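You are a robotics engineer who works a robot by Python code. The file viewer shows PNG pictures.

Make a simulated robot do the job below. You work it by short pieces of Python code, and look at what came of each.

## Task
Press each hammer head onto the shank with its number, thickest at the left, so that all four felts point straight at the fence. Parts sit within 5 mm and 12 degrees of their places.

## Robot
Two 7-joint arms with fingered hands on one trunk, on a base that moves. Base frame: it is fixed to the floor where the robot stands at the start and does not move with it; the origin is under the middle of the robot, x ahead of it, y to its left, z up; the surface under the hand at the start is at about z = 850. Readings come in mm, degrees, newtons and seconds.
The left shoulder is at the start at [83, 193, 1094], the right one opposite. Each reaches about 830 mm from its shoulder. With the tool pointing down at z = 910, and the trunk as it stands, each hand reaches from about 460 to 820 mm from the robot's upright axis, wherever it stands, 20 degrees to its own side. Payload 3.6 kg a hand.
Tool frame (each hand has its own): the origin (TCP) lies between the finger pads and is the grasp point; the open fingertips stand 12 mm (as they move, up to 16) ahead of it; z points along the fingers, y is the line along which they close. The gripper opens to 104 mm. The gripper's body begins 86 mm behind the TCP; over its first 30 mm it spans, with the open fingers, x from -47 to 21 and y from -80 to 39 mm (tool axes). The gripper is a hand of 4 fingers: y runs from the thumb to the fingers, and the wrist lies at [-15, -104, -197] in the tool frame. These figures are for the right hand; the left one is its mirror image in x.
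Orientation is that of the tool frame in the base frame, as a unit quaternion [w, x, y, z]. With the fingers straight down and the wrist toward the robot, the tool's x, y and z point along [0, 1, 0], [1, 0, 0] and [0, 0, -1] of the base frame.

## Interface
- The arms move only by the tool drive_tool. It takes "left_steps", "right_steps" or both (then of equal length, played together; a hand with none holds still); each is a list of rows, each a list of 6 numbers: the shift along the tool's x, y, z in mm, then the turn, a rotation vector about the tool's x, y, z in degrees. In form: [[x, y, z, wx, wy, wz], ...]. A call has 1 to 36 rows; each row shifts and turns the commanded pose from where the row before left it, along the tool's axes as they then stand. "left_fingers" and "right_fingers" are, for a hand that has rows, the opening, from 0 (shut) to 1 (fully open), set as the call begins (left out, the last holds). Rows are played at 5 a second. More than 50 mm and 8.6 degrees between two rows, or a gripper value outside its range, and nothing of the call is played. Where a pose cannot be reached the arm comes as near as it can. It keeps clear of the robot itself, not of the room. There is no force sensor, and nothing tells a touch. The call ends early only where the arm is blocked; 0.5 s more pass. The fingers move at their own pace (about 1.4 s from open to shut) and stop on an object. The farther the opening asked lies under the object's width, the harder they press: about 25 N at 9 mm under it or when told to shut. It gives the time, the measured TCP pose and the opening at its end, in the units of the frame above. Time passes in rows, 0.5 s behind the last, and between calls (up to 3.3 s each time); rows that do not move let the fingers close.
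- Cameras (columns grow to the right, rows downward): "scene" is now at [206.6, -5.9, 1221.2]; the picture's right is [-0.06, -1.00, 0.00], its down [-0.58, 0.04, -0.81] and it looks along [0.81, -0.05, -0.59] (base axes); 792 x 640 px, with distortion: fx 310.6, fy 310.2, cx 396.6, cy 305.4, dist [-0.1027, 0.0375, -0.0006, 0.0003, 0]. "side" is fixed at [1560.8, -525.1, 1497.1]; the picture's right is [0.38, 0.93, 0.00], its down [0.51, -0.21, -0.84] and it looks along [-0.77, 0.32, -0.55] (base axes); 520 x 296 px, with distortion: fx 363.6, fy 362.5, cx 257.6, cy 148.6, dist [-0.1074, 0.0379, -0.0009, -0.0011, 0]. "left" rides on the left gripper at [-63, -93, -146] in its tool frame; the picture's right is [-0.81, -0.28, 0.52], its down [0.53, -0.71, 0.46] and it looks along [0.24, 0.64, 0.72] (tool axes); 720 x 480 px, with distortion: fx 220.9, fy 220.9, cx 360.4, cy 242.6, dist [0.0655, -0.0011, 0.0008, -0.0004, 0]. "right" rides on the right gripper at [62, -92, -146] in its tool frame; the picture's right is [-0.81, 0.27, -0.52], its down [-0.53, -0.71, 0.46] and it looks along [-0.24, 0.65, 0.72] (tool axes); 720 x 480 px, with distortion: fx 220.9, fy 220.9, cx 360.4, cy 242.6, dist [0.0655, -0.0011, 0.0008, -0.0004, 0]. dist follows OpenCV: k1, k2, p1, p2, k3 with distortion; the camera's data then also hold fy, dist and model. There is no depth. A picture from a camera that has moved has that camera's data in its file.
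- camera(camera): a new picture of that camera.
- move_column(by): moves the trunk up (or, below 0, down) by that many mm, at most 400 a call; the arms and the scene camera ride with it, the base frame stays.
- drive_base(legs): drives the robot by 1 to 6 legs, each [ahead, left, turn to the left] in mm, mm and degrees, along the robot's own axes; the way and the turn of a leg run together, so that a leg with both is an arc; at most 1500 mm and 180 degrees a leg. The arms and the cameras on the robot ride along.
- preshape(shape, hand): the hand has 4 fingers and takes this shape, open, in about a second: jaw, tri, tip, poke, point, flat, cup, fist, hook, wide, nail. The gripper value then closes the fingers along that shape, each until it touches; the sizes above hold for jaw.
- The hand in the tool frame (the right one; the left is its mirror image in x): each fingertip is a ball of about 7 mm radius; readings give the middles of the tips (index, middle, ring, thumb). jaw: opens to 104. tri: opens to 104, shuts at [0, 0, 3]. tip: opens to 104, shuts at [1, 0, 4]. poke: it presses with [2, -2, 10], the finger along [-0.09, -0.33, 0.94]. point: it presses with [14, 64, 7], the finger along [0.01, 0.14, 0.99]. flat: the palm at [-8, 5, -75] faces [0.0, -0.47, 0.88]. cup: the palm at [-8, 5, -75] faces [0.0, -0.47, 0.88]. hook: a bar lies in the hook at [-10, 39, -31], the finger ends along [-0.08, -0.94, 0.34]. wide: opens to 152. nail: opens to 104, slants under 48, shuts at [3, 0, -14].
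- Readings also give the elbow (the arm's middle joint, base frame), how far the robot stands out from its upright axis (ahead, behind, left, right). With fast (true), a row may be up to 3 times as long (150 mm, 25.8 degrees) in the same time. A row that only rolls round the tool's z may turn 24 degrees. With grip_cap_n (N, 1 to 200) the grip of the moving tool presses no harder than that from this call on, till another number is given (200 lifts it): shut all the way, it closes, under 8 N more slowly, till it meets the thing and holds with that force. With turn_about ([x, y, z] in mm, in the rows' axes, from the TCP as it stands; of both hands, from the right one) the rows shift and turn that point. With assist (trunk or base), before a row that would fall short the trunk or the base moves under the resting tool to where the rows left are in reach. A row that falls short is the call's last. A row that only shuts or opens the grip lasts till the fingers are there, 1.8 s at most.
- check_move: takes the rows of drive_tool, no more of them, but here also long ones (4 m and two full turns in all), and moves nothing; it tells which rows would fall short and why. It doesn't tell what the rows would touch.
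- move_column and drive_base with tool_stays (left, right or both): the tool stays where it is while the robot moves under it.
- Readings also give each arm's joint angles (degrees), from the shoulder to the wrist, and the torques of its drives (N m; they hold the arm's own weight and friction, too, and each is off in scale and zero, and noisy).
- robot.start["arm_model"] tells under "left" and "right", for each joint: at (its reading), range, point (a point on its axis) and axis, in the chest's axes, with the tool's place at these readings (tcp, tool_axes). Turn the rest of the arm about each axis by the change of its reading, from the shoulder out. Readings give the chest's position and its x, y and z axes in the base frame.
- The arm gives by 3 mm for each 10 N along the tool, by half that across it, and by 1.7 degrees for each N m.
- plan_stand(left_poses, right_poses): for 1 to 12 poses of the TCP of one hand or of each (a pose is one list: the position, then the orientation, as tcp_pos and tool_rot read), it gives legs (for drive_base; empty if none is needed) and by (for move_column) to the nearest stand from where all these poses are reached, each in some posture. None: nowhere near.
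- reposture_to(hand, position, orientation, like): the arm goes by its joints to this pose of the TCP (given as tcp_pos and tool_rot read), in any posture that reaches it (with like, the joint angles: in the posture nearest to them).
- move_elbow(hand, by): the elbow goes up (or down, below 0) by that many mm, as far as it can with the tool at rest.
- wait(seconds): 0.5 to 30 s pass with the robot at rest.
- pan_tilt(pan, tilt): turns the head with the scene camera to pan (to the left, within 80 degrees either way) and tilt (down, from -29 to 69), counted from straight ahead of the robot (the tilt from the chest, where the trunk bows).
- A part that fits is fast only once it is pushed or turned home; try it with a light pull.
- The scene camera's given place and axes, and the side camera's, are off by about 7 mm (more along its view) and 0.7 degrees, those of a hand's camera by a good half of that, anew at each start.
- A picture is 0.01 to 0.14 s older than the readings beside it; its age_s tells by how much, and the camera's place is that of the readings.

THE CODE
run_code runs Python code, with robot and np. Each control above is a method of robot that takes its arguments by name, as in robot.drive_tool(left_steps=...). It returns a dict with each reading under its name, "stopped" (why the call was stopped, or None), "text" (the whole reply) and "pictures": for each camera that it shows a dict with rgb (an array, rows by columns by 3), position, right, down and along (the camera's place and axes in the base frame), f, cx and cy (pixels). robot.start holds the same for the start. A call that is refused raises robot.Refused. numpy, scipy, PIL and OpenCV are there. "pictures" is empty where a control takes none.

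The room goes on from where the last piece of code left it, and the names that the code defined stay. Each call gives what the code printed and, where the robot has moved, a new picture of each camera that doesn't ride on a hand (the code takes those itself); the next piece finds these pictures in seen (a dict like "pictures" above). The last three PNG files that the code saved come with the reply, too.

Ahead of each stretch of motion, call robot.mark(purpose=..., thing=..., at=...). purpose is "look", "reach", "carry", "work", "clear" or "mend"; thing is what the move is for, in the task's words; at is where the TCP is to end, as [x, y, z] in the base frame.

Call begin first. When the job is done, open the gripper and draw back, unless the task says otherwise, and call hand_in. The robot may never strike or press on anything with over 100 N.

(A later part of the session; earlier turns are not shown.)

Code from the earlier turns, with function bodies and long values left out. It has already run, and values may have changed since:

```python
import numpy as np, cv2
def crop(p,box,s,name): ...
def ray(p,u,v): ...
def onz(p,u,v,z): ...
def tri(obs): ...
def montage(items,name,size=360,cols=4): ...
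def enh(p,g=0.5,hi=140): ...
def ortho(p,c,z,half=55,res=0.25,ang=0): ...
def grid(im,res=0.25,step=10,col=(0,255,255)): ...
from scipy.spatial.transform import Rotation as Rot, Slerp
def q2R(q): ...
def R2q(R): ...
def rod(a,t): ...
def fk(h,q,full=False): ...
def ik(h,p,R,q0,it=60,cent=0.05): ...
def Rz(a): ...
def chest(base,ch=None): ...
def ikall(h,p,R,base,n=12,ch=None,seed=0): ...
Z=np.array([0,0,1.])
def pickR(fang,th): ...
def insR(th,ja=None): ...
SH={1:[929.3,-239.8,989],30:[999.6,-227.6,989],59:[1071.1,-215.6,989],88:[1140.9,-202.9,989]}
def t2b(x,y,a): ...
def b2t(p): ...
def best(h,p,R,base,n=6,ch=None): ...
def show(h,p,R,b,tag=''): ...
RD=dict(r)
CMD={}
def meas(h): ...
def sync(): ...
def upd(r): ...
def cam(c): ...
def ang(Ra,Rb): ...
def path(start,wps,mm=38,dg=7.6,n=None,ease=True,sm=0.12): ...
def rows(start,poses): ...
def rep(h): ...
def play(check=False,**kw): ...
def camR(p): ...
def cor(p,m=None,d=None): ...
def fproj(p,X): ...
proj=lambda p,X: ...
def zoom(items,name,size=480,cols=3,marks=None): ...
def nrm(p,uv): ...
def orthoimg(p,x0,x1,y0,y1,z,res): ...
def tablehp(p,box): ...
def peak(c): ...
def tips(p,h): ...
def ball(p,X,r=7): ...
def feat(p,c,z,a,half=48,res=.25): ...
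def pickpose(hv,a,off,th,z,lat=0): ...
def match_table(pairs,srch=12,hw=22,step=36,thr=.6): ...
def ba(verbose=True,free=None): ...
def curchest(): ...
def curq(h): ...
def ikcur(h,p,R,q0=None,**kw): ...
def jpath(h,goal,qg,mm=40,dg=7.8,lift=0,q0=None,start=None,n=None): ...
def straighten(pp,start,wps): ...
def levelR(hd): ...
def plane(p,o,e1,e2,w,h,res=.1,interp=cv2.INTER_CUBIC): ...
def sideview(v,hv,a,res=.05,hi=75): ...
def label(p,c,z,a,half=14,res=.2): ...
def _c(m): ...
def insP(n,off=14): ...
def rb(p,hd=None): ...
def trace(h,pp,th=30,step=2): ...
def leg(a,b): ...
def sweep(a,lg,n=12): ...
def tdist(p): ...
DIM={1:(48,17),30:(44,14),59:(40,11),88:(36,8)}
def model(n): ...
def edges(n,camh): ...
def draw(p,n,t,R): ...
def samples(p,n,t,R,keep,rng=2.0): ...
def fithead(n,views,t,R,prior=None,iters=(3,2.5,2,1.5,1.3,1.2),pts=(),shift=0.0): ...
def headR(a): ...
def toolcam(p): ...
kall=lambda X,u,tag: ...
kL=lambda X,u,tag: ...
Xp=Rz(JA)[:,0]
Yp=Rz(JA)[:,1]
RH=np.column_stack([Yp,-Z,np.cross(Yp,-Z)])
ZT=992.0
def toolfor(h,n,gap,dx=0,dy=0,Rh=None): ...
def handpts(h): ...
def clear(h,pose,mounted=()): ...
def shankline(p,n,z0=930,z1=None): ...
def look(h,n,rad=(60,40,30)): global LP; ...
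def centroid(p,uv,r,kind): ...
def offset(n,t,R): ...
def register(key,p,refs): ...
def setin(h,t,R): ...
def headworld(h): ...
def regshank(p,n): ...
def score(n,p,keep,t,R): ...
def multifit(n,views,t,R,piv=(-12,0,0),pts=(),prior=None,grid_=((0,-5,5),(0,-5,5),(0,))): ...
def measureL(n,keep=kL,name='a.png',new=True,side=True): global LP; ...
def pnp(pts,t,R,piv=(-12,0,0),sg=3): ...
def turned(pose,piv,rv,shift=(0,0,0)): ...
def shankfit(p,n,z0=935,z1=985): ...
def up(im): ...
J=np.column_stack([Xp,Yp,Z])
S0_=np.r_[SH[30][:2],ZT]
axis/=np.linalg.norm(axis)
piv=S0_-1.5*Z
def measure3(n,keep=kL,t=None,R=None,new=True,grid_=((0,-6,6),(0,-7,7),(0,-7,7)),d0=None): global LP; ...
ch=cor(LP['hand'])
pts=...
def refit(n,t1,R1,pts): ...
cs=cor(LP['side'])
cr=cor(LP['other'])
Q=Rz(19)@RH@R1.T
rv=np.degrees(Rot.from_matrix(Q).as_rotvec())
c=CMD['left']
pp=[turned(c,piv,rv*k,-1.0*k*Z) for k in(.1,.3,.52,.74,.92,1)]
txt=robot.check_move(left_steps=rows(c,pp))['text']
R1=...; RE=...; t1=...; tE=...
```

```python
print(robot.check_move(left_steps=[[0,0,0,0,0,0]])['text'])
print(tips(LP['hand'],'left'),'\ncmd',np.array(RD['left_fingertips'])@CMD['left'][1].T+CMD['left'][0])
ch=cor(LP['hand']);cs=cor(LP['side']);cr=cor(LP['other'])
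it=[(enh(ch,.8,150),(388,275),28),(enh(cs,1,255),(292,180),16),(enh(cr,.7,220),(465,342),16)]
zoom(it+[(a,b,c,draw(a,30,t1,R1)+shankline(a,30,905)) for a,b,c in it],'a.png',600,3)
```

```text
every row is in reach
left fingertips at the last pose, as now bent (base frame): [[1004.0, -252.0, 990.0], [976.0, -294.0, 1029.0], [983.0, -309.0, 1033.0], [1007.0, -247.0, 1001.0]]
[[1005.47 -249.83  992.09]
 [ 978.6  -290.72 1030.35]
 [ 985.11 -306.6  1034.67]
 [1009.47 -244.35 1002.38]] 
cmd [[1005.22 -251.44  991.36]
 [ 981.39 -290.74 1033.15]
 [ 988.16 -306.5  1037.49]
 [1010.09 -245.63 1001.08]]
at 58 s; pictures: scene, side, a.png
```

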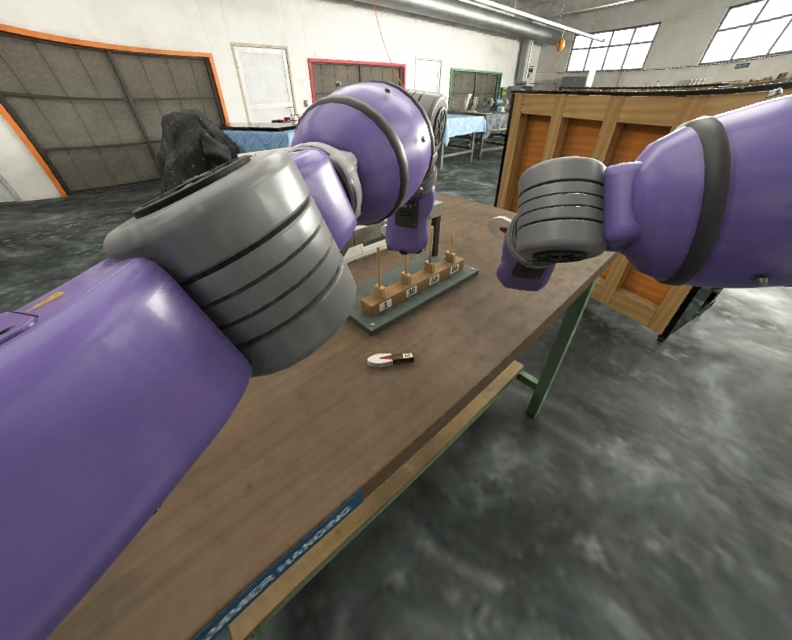

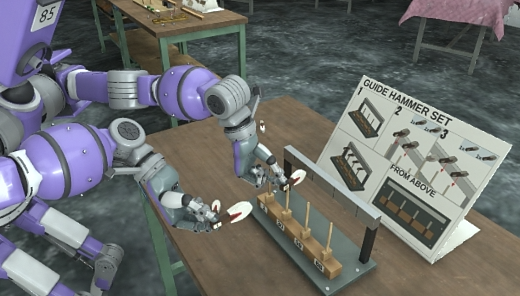

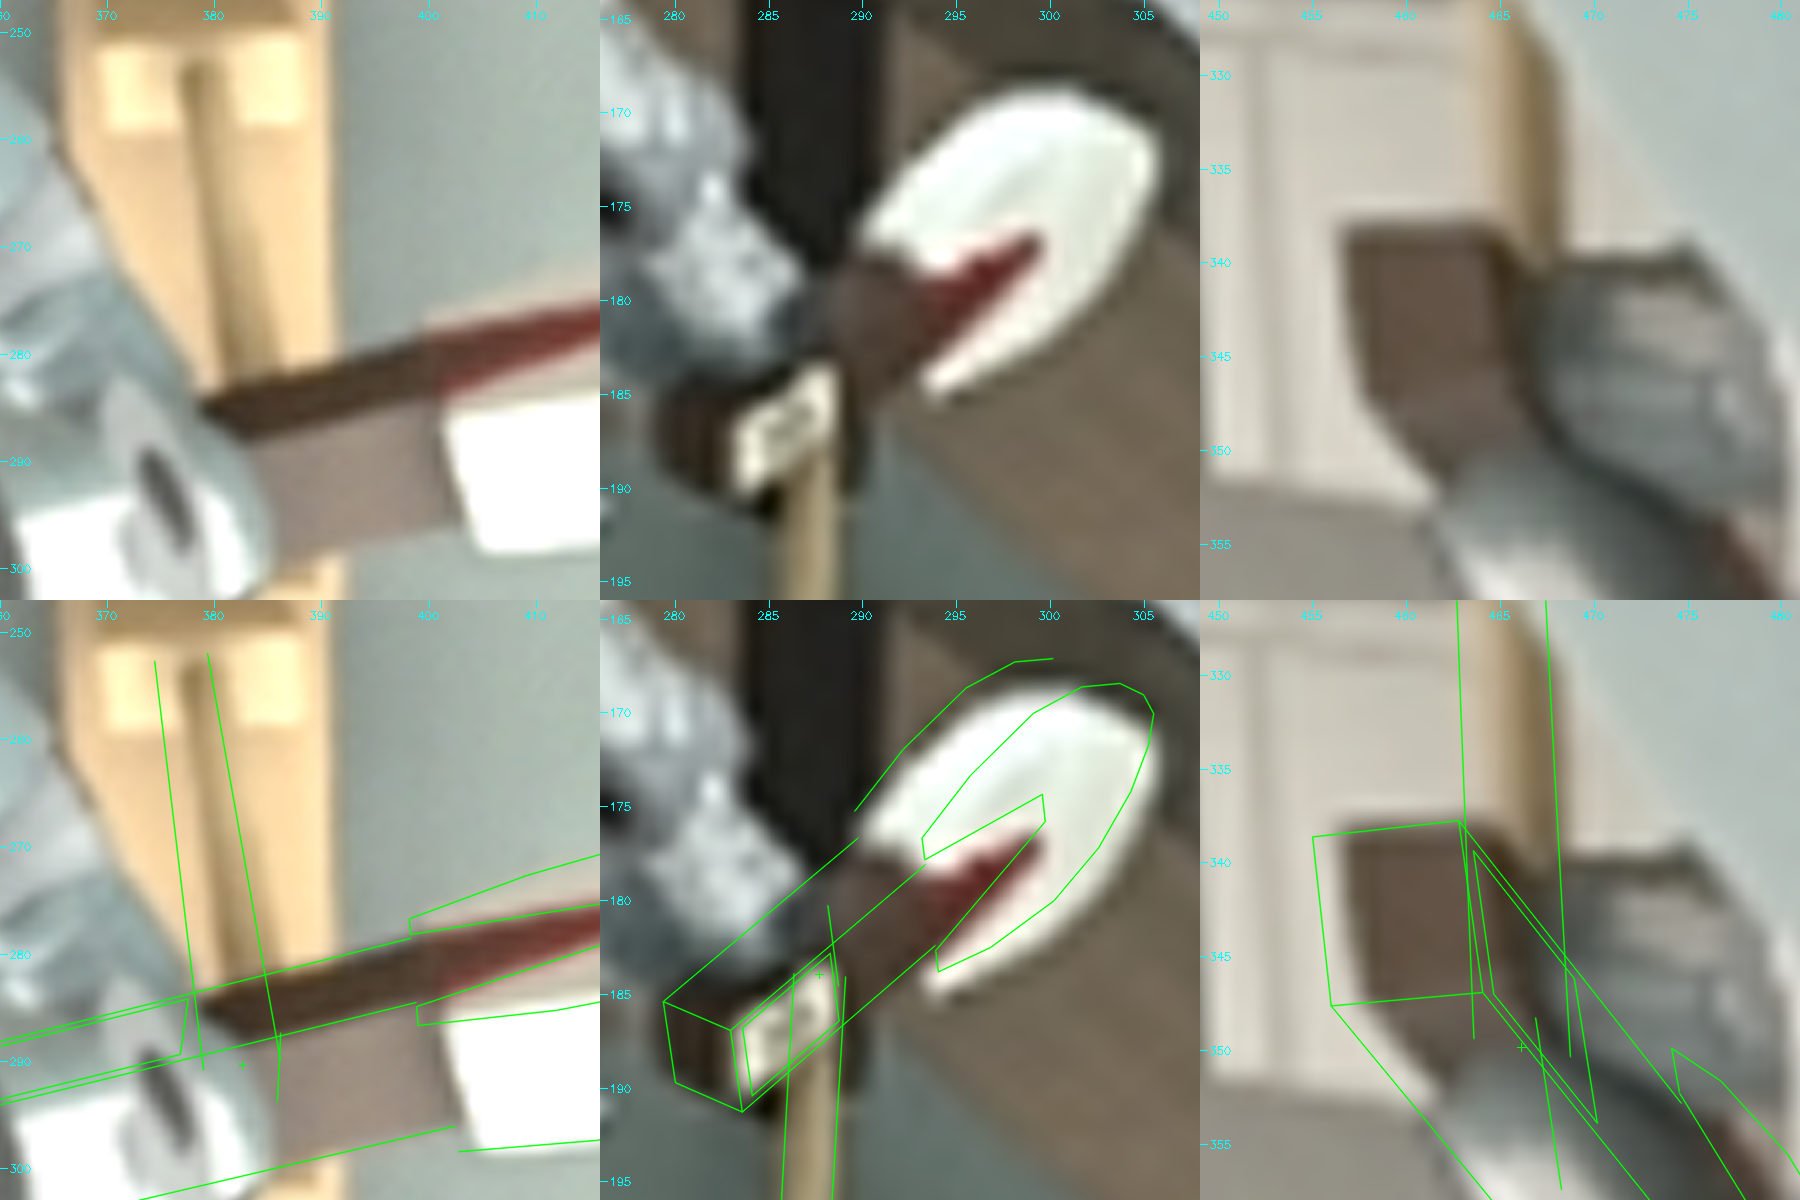

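```python
def shiftcam(c,du):
    q=dict(c);q['cx']=c['cx']+du[0];q['cy']=c['cy']+du[1];return q
def line_shift(c,n,obs):
    zs=np.linspace(890,1000,111);uv=fproj(c,np.column_stack([np.tile(SH[n][:2],(111,1)),zs]));o=np.argsort(uv[:,1])
    return np.mean([u-np.interp(v,uv[o,1],uv[o,0]) for u,v in obs])
ch=cor(LP['hand']);cs=cor(LP['side']);cr=cor(LP['other'])
ch=shiftcam(ch,[line_shift(ch,30,[(383.2,280.5),(382.0,273)]),0]);print(ch['cx'])
tip59=centroid(cr,proj(cr,SH[59])[0],2.2,'label');print(tip59,proj(cr,SH[59]))
cr=shiftcam(cr,[line_shift(cr,30,[(466.0,331),(466.6,337)]),0]);print(cr['cx'])
pts=[(ch,[12,-10,5],(401.5,286.3),.4),(ch,[12,-10,-5],(405,298.3),.4),(ch,[34,0,5],(426.5,274.5),.5),(ch,[56,0,5],(455,267.5),.8),
(cs,[34,0,-5],(299.6,176.9),.3),(cs,[-14,0,-5],(285.9,186.7),.25),(cs,[12,10,-5],(293.5,185.2),.5),
(cr,[-24,6,-5],(456.6,338.0),.4),(cr,[-24,6,5],(464.3,337.8),.5),(cr,[-24,-6,-5],(457.7,347.3),.5)]
t2,R2=pnp(pts,t1,R1,sg=10);offset(30,t2,R2);print(R2.T@(S0_-t2))
for p_,X,uv,s in pts: print(p_['name'],X,proj(p_,t2+R2@X)[0]-uv)
it=[(enh(ch,.8,200),(410,280),52),(enh(cs,1,255),(292,180),16),(enh(cr,.7,220),(465,342),16)]
zoom([(a,b,c,draw(a,30,t2,R2)+shankline(a,30,905)) for a,b,c in it]+[(cr,proj(cr,SH[59])[0],12,shankline(cr,59))],'a.png',700,2)
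```

```text
362.5003463117469
[413.63 341.49] [[413.14 342.54]]
361.3074671365244
pnp rms 0.50
mouth dX -0.64 dY 2.25 gap -4.97 | rot about X 1.1 Y -3.9 Z 12.8
[-2.28  1.03 -0.47]
left [12, -10, 5] [-0.02  0.2 ]
left [12, -10, -5] [-0.32 -0.4 ]
left [34, 0, 5] [ 0.44 -0.17]
left [56, 0, 5] [0.08 0.08]
side [34, 0, -5] [ 0.26 -0.  ]
side [-14, 0, -5] [-0.18  0.2 ]
side [12, 10, -5] [ 0.04 -0.17]
right [-24, 6, -5] [-0.14  0.18]
right [-24, 6, 5] [0.17 0.05]
right [-24, -6, -5] [-0.44  0.31]
at 58 s; pictures: a.png
```

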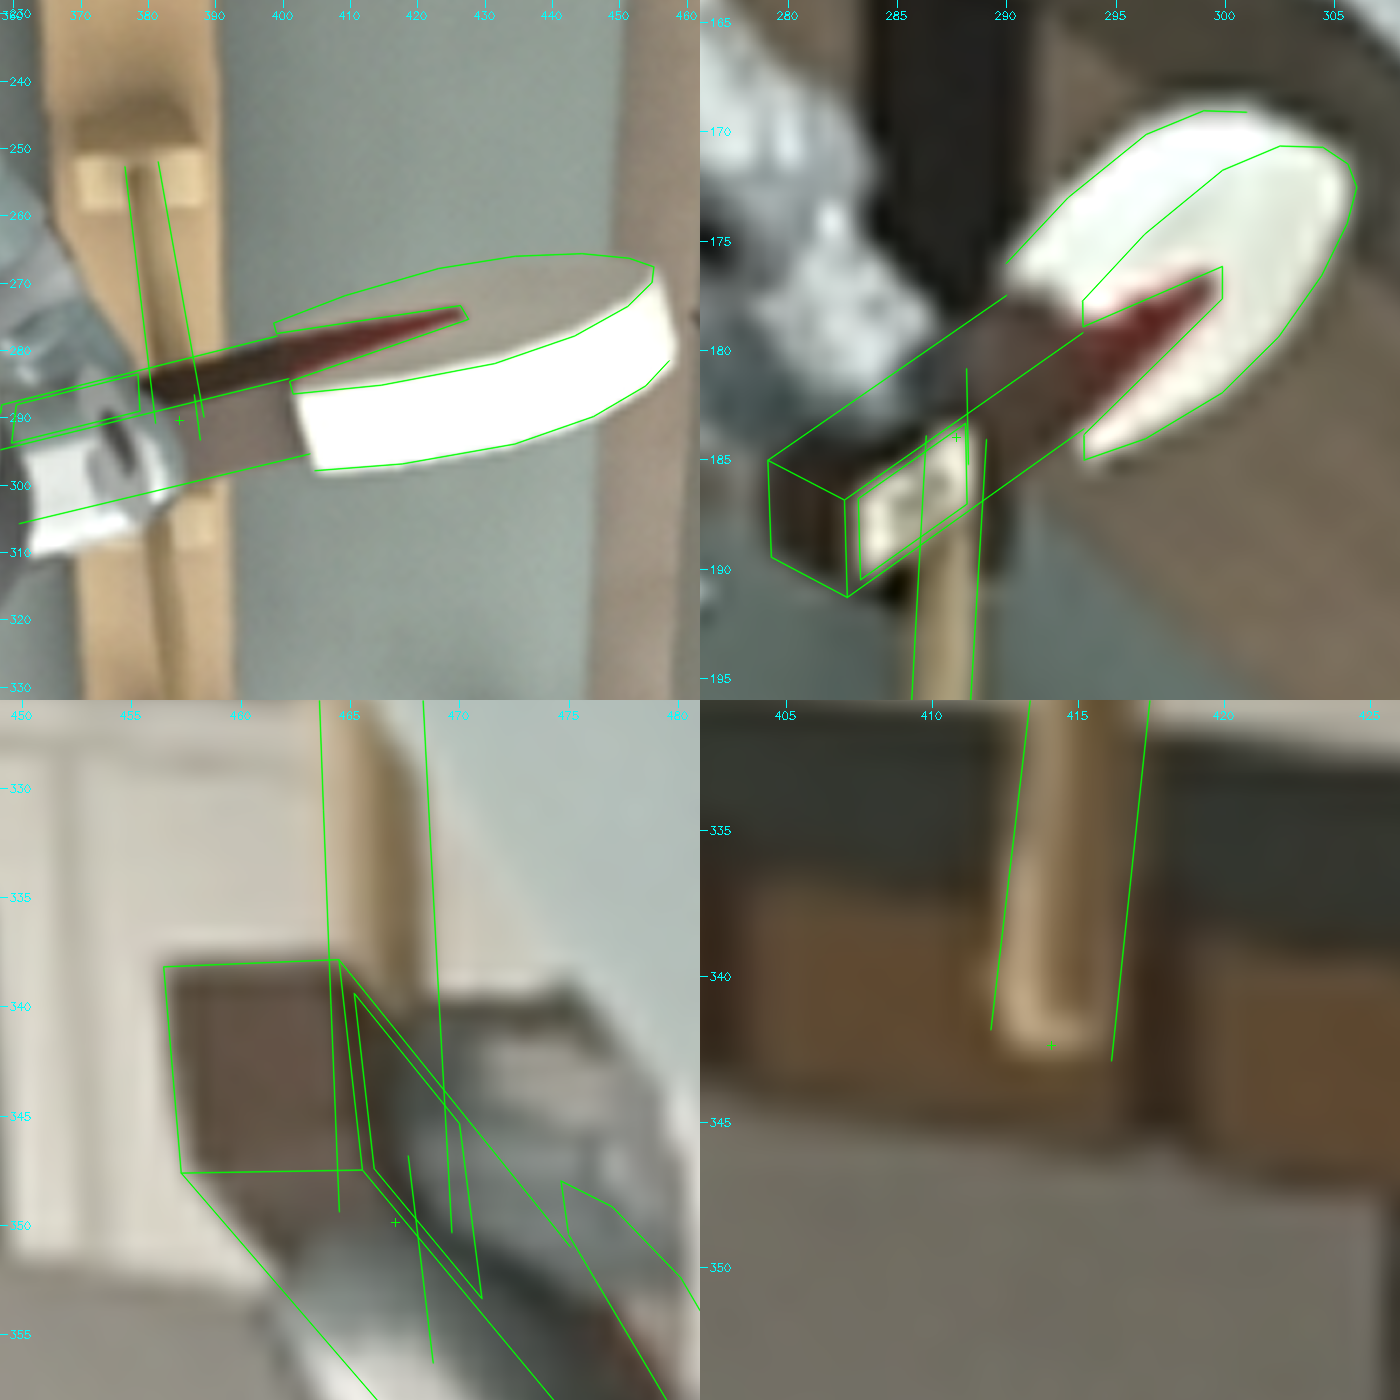

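```python
def cmd_from_check(h):
    import re
    txt=robot.check_move(**{h+'_steps':[[0,0,0,0,0,0]]})['text'];W=np.array(eval(txt.split('(base frame):')[1].strip().split('\n')[0]))
    Lc=np.array(RD[h+'_fingertips']);R=meas(h)[1];return (W-Lc@R.T).mean(0),R
CMD['left']=cmd_from_check('left');print(CMD['left'][0],meas('left')[0])
_edges=edges
def edges(n,camh):
    E=_edges(n,camh);L,w=DIM[n];sg=1 if camh[1]>0 else -1
    if abs(camh[1])/np.linalg.norm(camh)>.25:
        E.append((np.array([12,sg*.71*w,5.]),np.array([12,sg*.71*w,-5.]),'felt'))
        if abs(camh[0]-12-L)<1.0*abs(camh[1]): E.append((np.array([12+L,0,5.]),np.array([12+L,0,-5.]),'felt'))
    return E
setin('left',t2,R2);c=CMD['left']
robot.mark(purpose='work',thing='hammer head 30',at=(c[0]-[0,0,4]).tolist())
r=play(left=path(c,[(c[0]-4*Z+0.6*Yp+0.3*Xp,c[1])],n=3,ease=False))
def three(n,t,R,name='a.png',hand='left',other='right',rad=(52,18,20)):
    global LP
    LP=dict(hand=cam(hand),side=cam('side'),other=cam(other))
    ch=cor(LP['hand']);cs=cor(LP['side']);cr=cor(LP['other']);S_=np.r_[SH[n][:2],ZT]
    it=[(enh(ch,.8,220),proj(ch,t+R@[17,0,0])[0],rad[0]),(cs,proj(cs,S_+9*Yp)[0],rad[1]),(enh(cr,.7,220),proj(cr,S_-10*Yp)[0],rad[2])]
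    zoom(it+[(a,b,c,draw(a,n,t,R)+shankline(a,n,905)) for a,b,c in it],name,600,3)
    return ch,cs,cr
ch,cs,cr=three(30,t2-3*Z,R2)
```

```text
[1003.94 -253.63  994.68] [1006.1 -251.   996.3]
t 58.8 rows 3 stopped None chest [626.1, -809.2, 1104.9]
left tcp [1005.  -250.3  996.9] err [0.88 2.68 6.22] ang 0.28 gap 1.5 q [130.0, -17.0, -70.0, 15.0, 67.0, -82.0, -168.0] elbow [705.9, -504.5, 1140.5] tips [-1.1, 3.4, 2.6] [-2.9, -8.8, 2.6] tq [7.84, -2.9, -0.49, 0.18, 1.3, -1.94, -0.12]
at 59 s; pictures: scene, side, a.png
```

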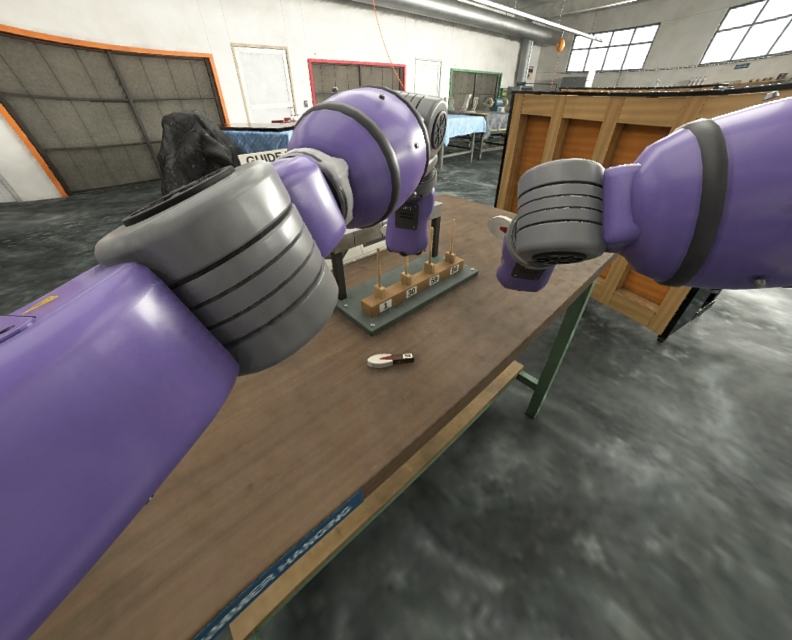

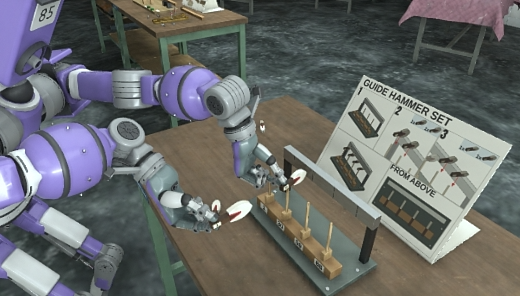

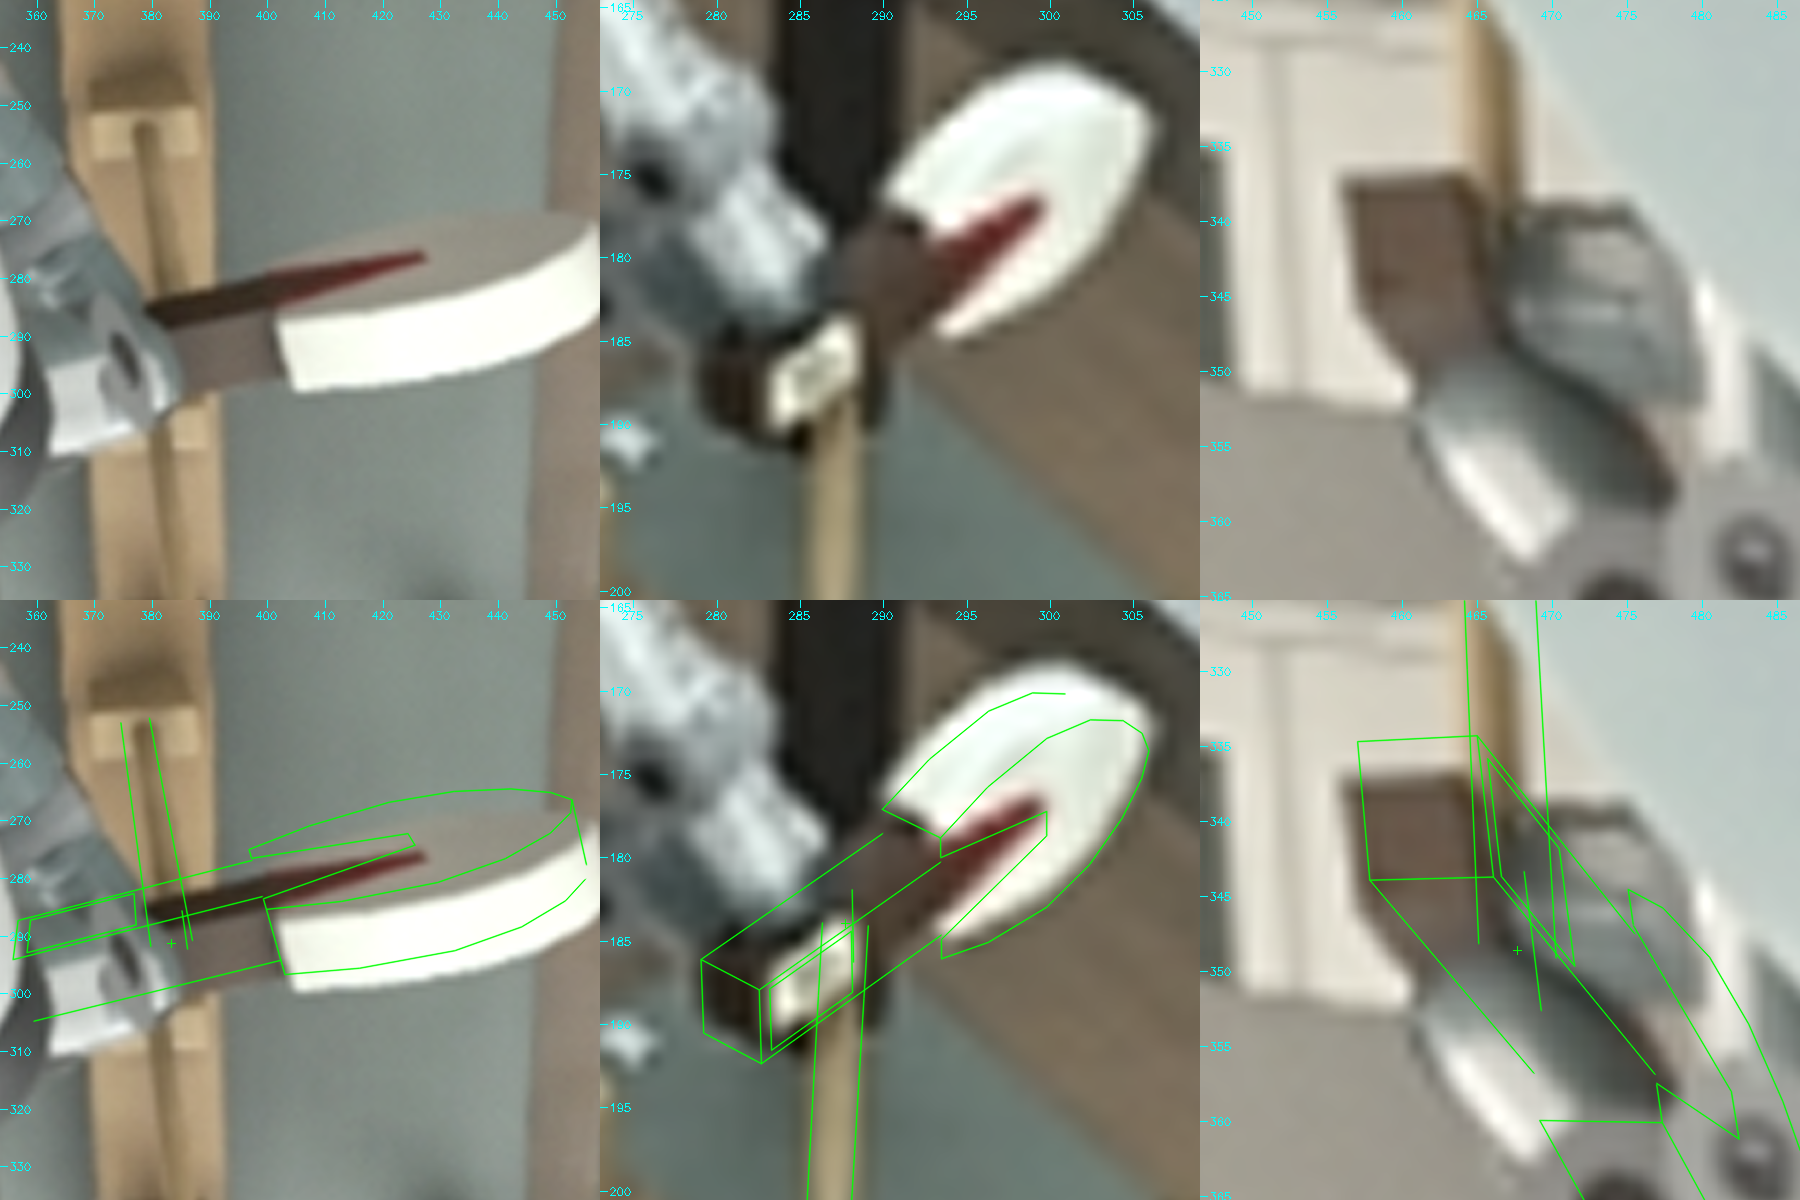

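```python
c=CMD['left'];robot.mark(purpose='clear',thing='hammer head 30',at=(c[0]+[0,0,8]).tolist())
tg=turned(c,meas('left')[0],-2*axis,7.5*Z-1.2*Xp+1.0*Yp)
r=play(left=path(c,[tg],n=4,ease=False))
ch,cs,cr=three(30,t2,R2)
```

```text
t 60.1 rows 4 stopped None chest [627.5, -806.5, 1105.0]
left tcp [1004.5 -250.8  996.7] err [ 1.55  1.31 -1.41] ang 0.68 gap 1.5 q [130.0, -12.0, -77.0, 26.0, 73.0, -82.0, -162.0] elbow [687.9, -484.0, 1138.7] tips [-1.1, 3.4, 2.6] [-3.2, -8.1, 1.9] tq [15.64, -1.06, 0.91, 0.21, 0.38, -0.42, -0.13]
at 60 s; pictures: scene, side, a.png
```

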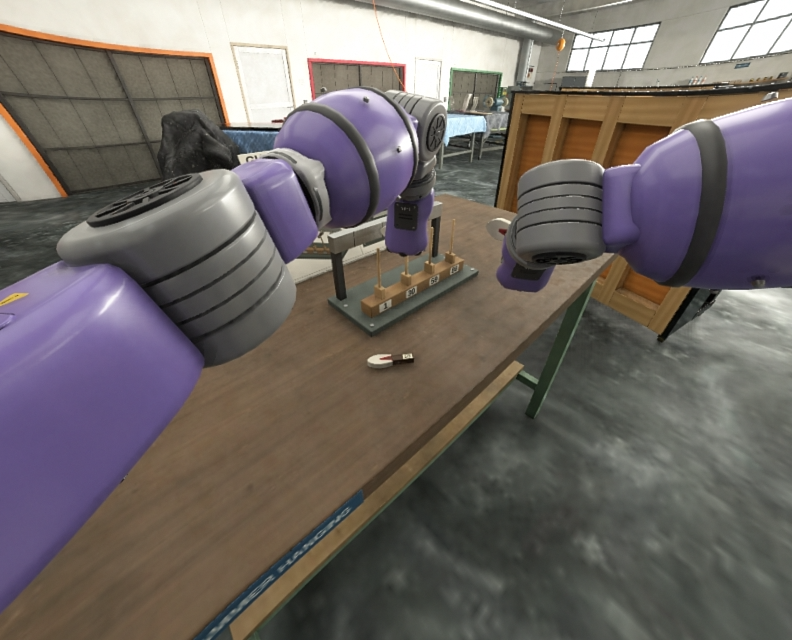

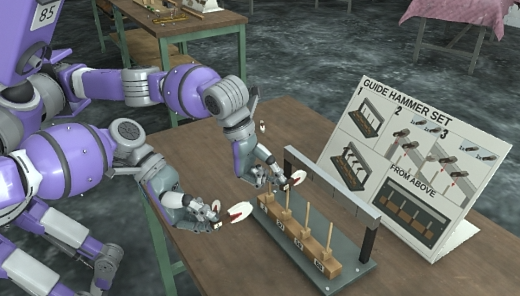

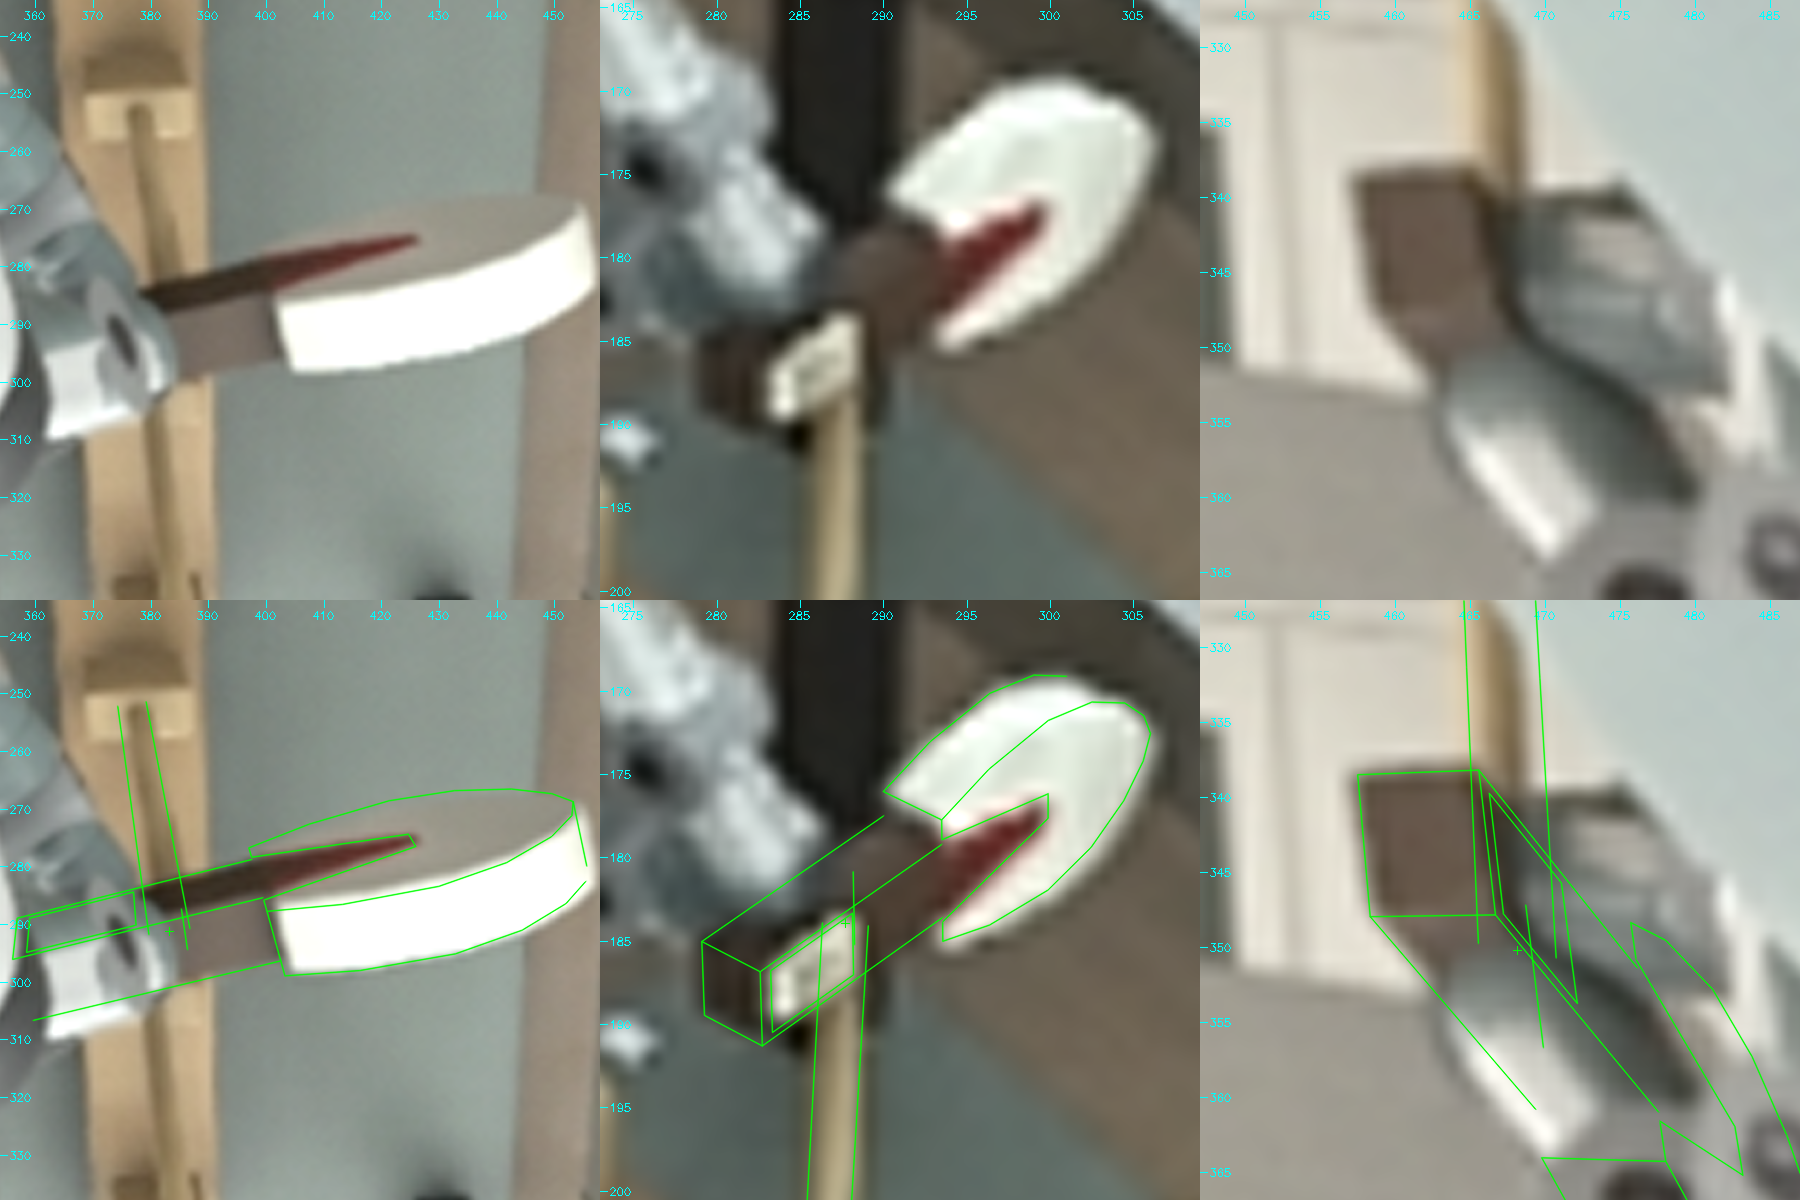

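```python
c=CMD['left']
tg=turned(c,meas('left')[0],-3*axis,2.6*Z-1.8*Xp-0.4*Yp)
r=play(left=path(c,[tg],n=2,ease=False))
ch,cs,cr=three(30,t2,R2)
```

```text
t 60.9 rows 2 stopped None chest [629.1, -806.2, 1096.7]
left tcp [1003.8 -252.1  998.4] err [ 2.61  0.77 -2.2 ] ang 0.78 gap 1.5 q [132.0, -5.0, -84.0, 39.0, 79.0, -79.0, -155.0] elbow [662.4, -459.5, 1134.2] tips [-2.2, 4.0, 2.9] [-3.2, -8.1, 1.9] tq [18.37, -0.61, 2.64, -0.45, 0.11, -0.26, -0.07]
at 61 s; pictures: scene, side, a.png
```

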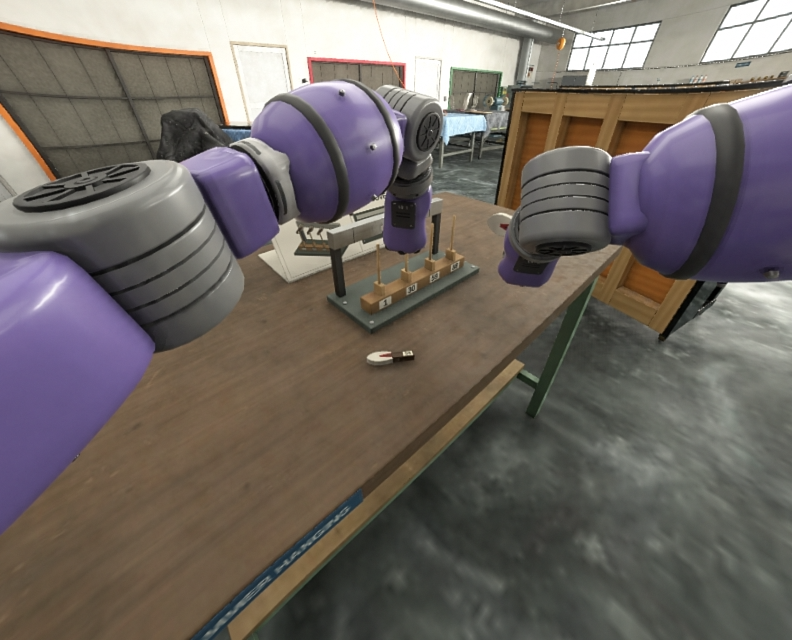

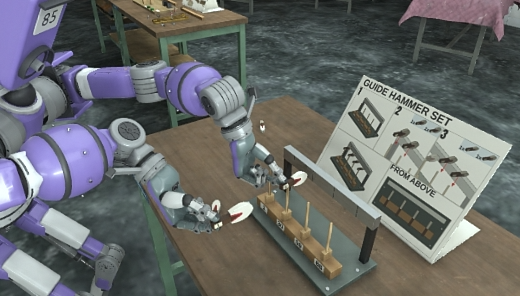

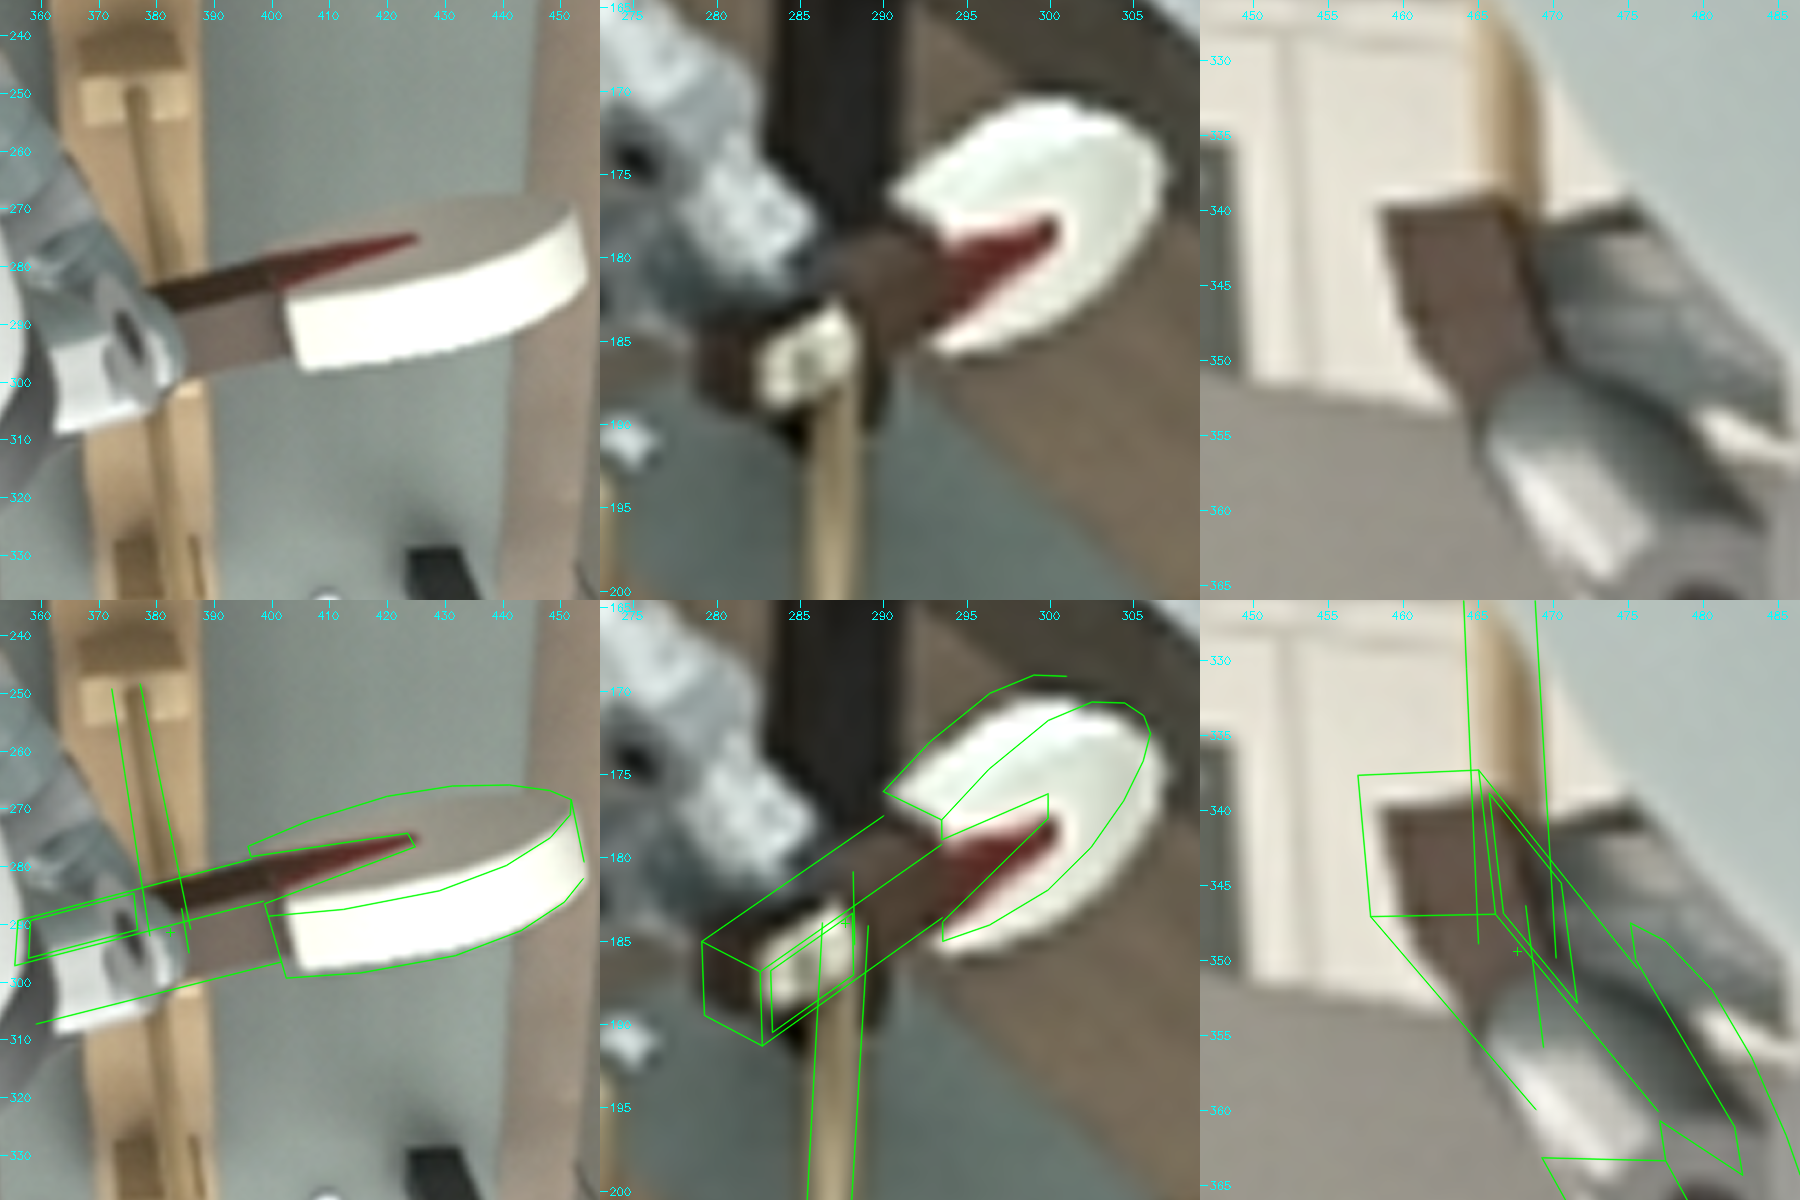

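```python
def reg_other(cr,n,obs,ref=59,du0=(0,0)):
    tp_=centroid(cr,proj(cr,SH[ref])[0],2.5,'label')-proj(cr,SH[ref])[0];print('ref tip shift',tp_)
    return shiftcam(cr,[line_shift(cr,n,obs),tp_[1]+0.75])
ch=cor(LP['hand']);cs=cor(LP['side']);cr=cor(LP['other'])
ch=shiftcam(ch,[line_shift(ch,30,[(382.3,280.5),(380.8,272)]),0])
cr=reg_other(cr,30,[(466.9,331),(467.3,337)])
pts=[(ch,[12,-10,5],(402.3,285.3),.4),(ch,[12,-10,-5],(405.3,297.6),.4),(ch,[34,0,5],(425.5,275),.5),(ch,[56,0,5],(452.3,269),.8),
(cs,[34,0,-5],(300.5,178.2),.3),(cs,[-14,0,-5],(285.4,185.9),.25),(cs,[12,10,-5],(293.0,185.4),.5),
(cr,[-24,6,-5],(458.4,339.7),.4),(cr,[-24,6,5],(466.3,338.8),.5),(cr,[-24,-6,-5],(460.2,348.3),.5)]
t3,R3=pnp(pts,t2,R2,sg=10);offset(30,t3,R3);print(R3.T@(S0_-t3))
tp=tips(LP['hand'],'left');print('index',R3.T@(tp[0]-t3),'thumb',R3.T@(tp[3]-t3))
it=[(enh(ch,.8,200),(405,282),50),(enh(cs,1,255),(292,180),16),(enh(cr,.7,220),(467,346),16)]
zoom(it+[(a,b,c,draw(a,30,t3,R3)+shankline(a,30,905)) for a,b,c in it],'a.png',600,3)
```

```text
ref tip shift [ 0.15 -0.79]
pnp rms 0.72
mouth dX -0.23 dY 2.10 gap -5.13 | rot about X -3.2 Y -11.9 Z 9.3
[-2.47  1.11 -0.9 ]
index [-14.44  -1.91  10.32] thumb [-12.69 -12.06   3.83]
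at 61 s; pictures: a.png
```

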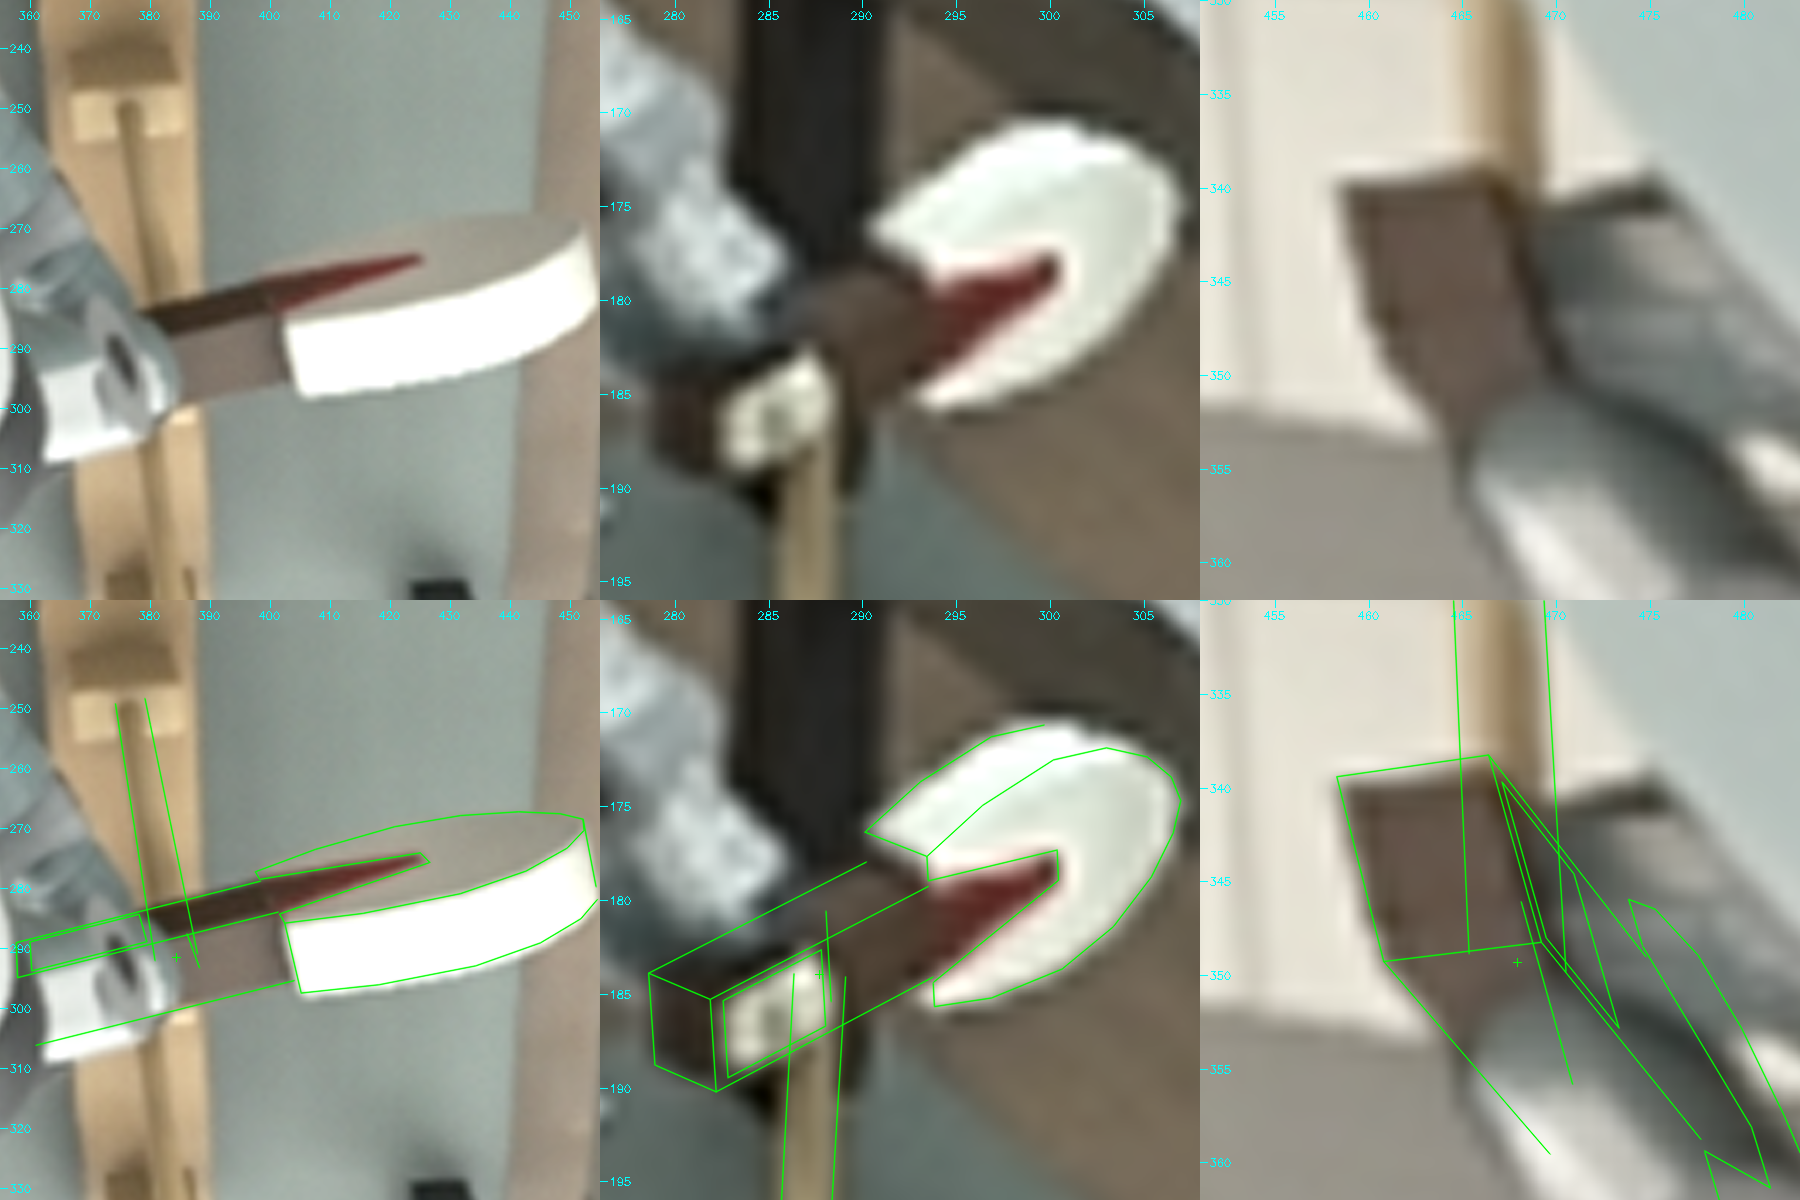

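```python
c=CMD['left']
r=play(left=path(c,[(c[0]+1.5*Z+0.8*Xp+1.0*Yp,c[1])],n=2,ease=False))
ch,cs,cr=three(30,t3,R3)
```

```text
t 61.6 rows 2 stopped None chest [629.0, -806.8, 1096.5]
left tcp [1003.9 -251.9  998.9] err [ 2.11 -0.16 -3.2 ] ang 1.02 gap 1.5 q [132.0, -5.0, -84.0, 38.0, 79.0, -79.0, -155.0] elbow [664.1, -460.5, 1133.2] tips [-2.2, 4.0, 2.9] [-3.0, -7.0, 1.8] tq [19.82, 0.49, 2.47, -0.05, -0.19, 0.31, -0.09]
at 62 s; pictures: scene, side, a.png
```

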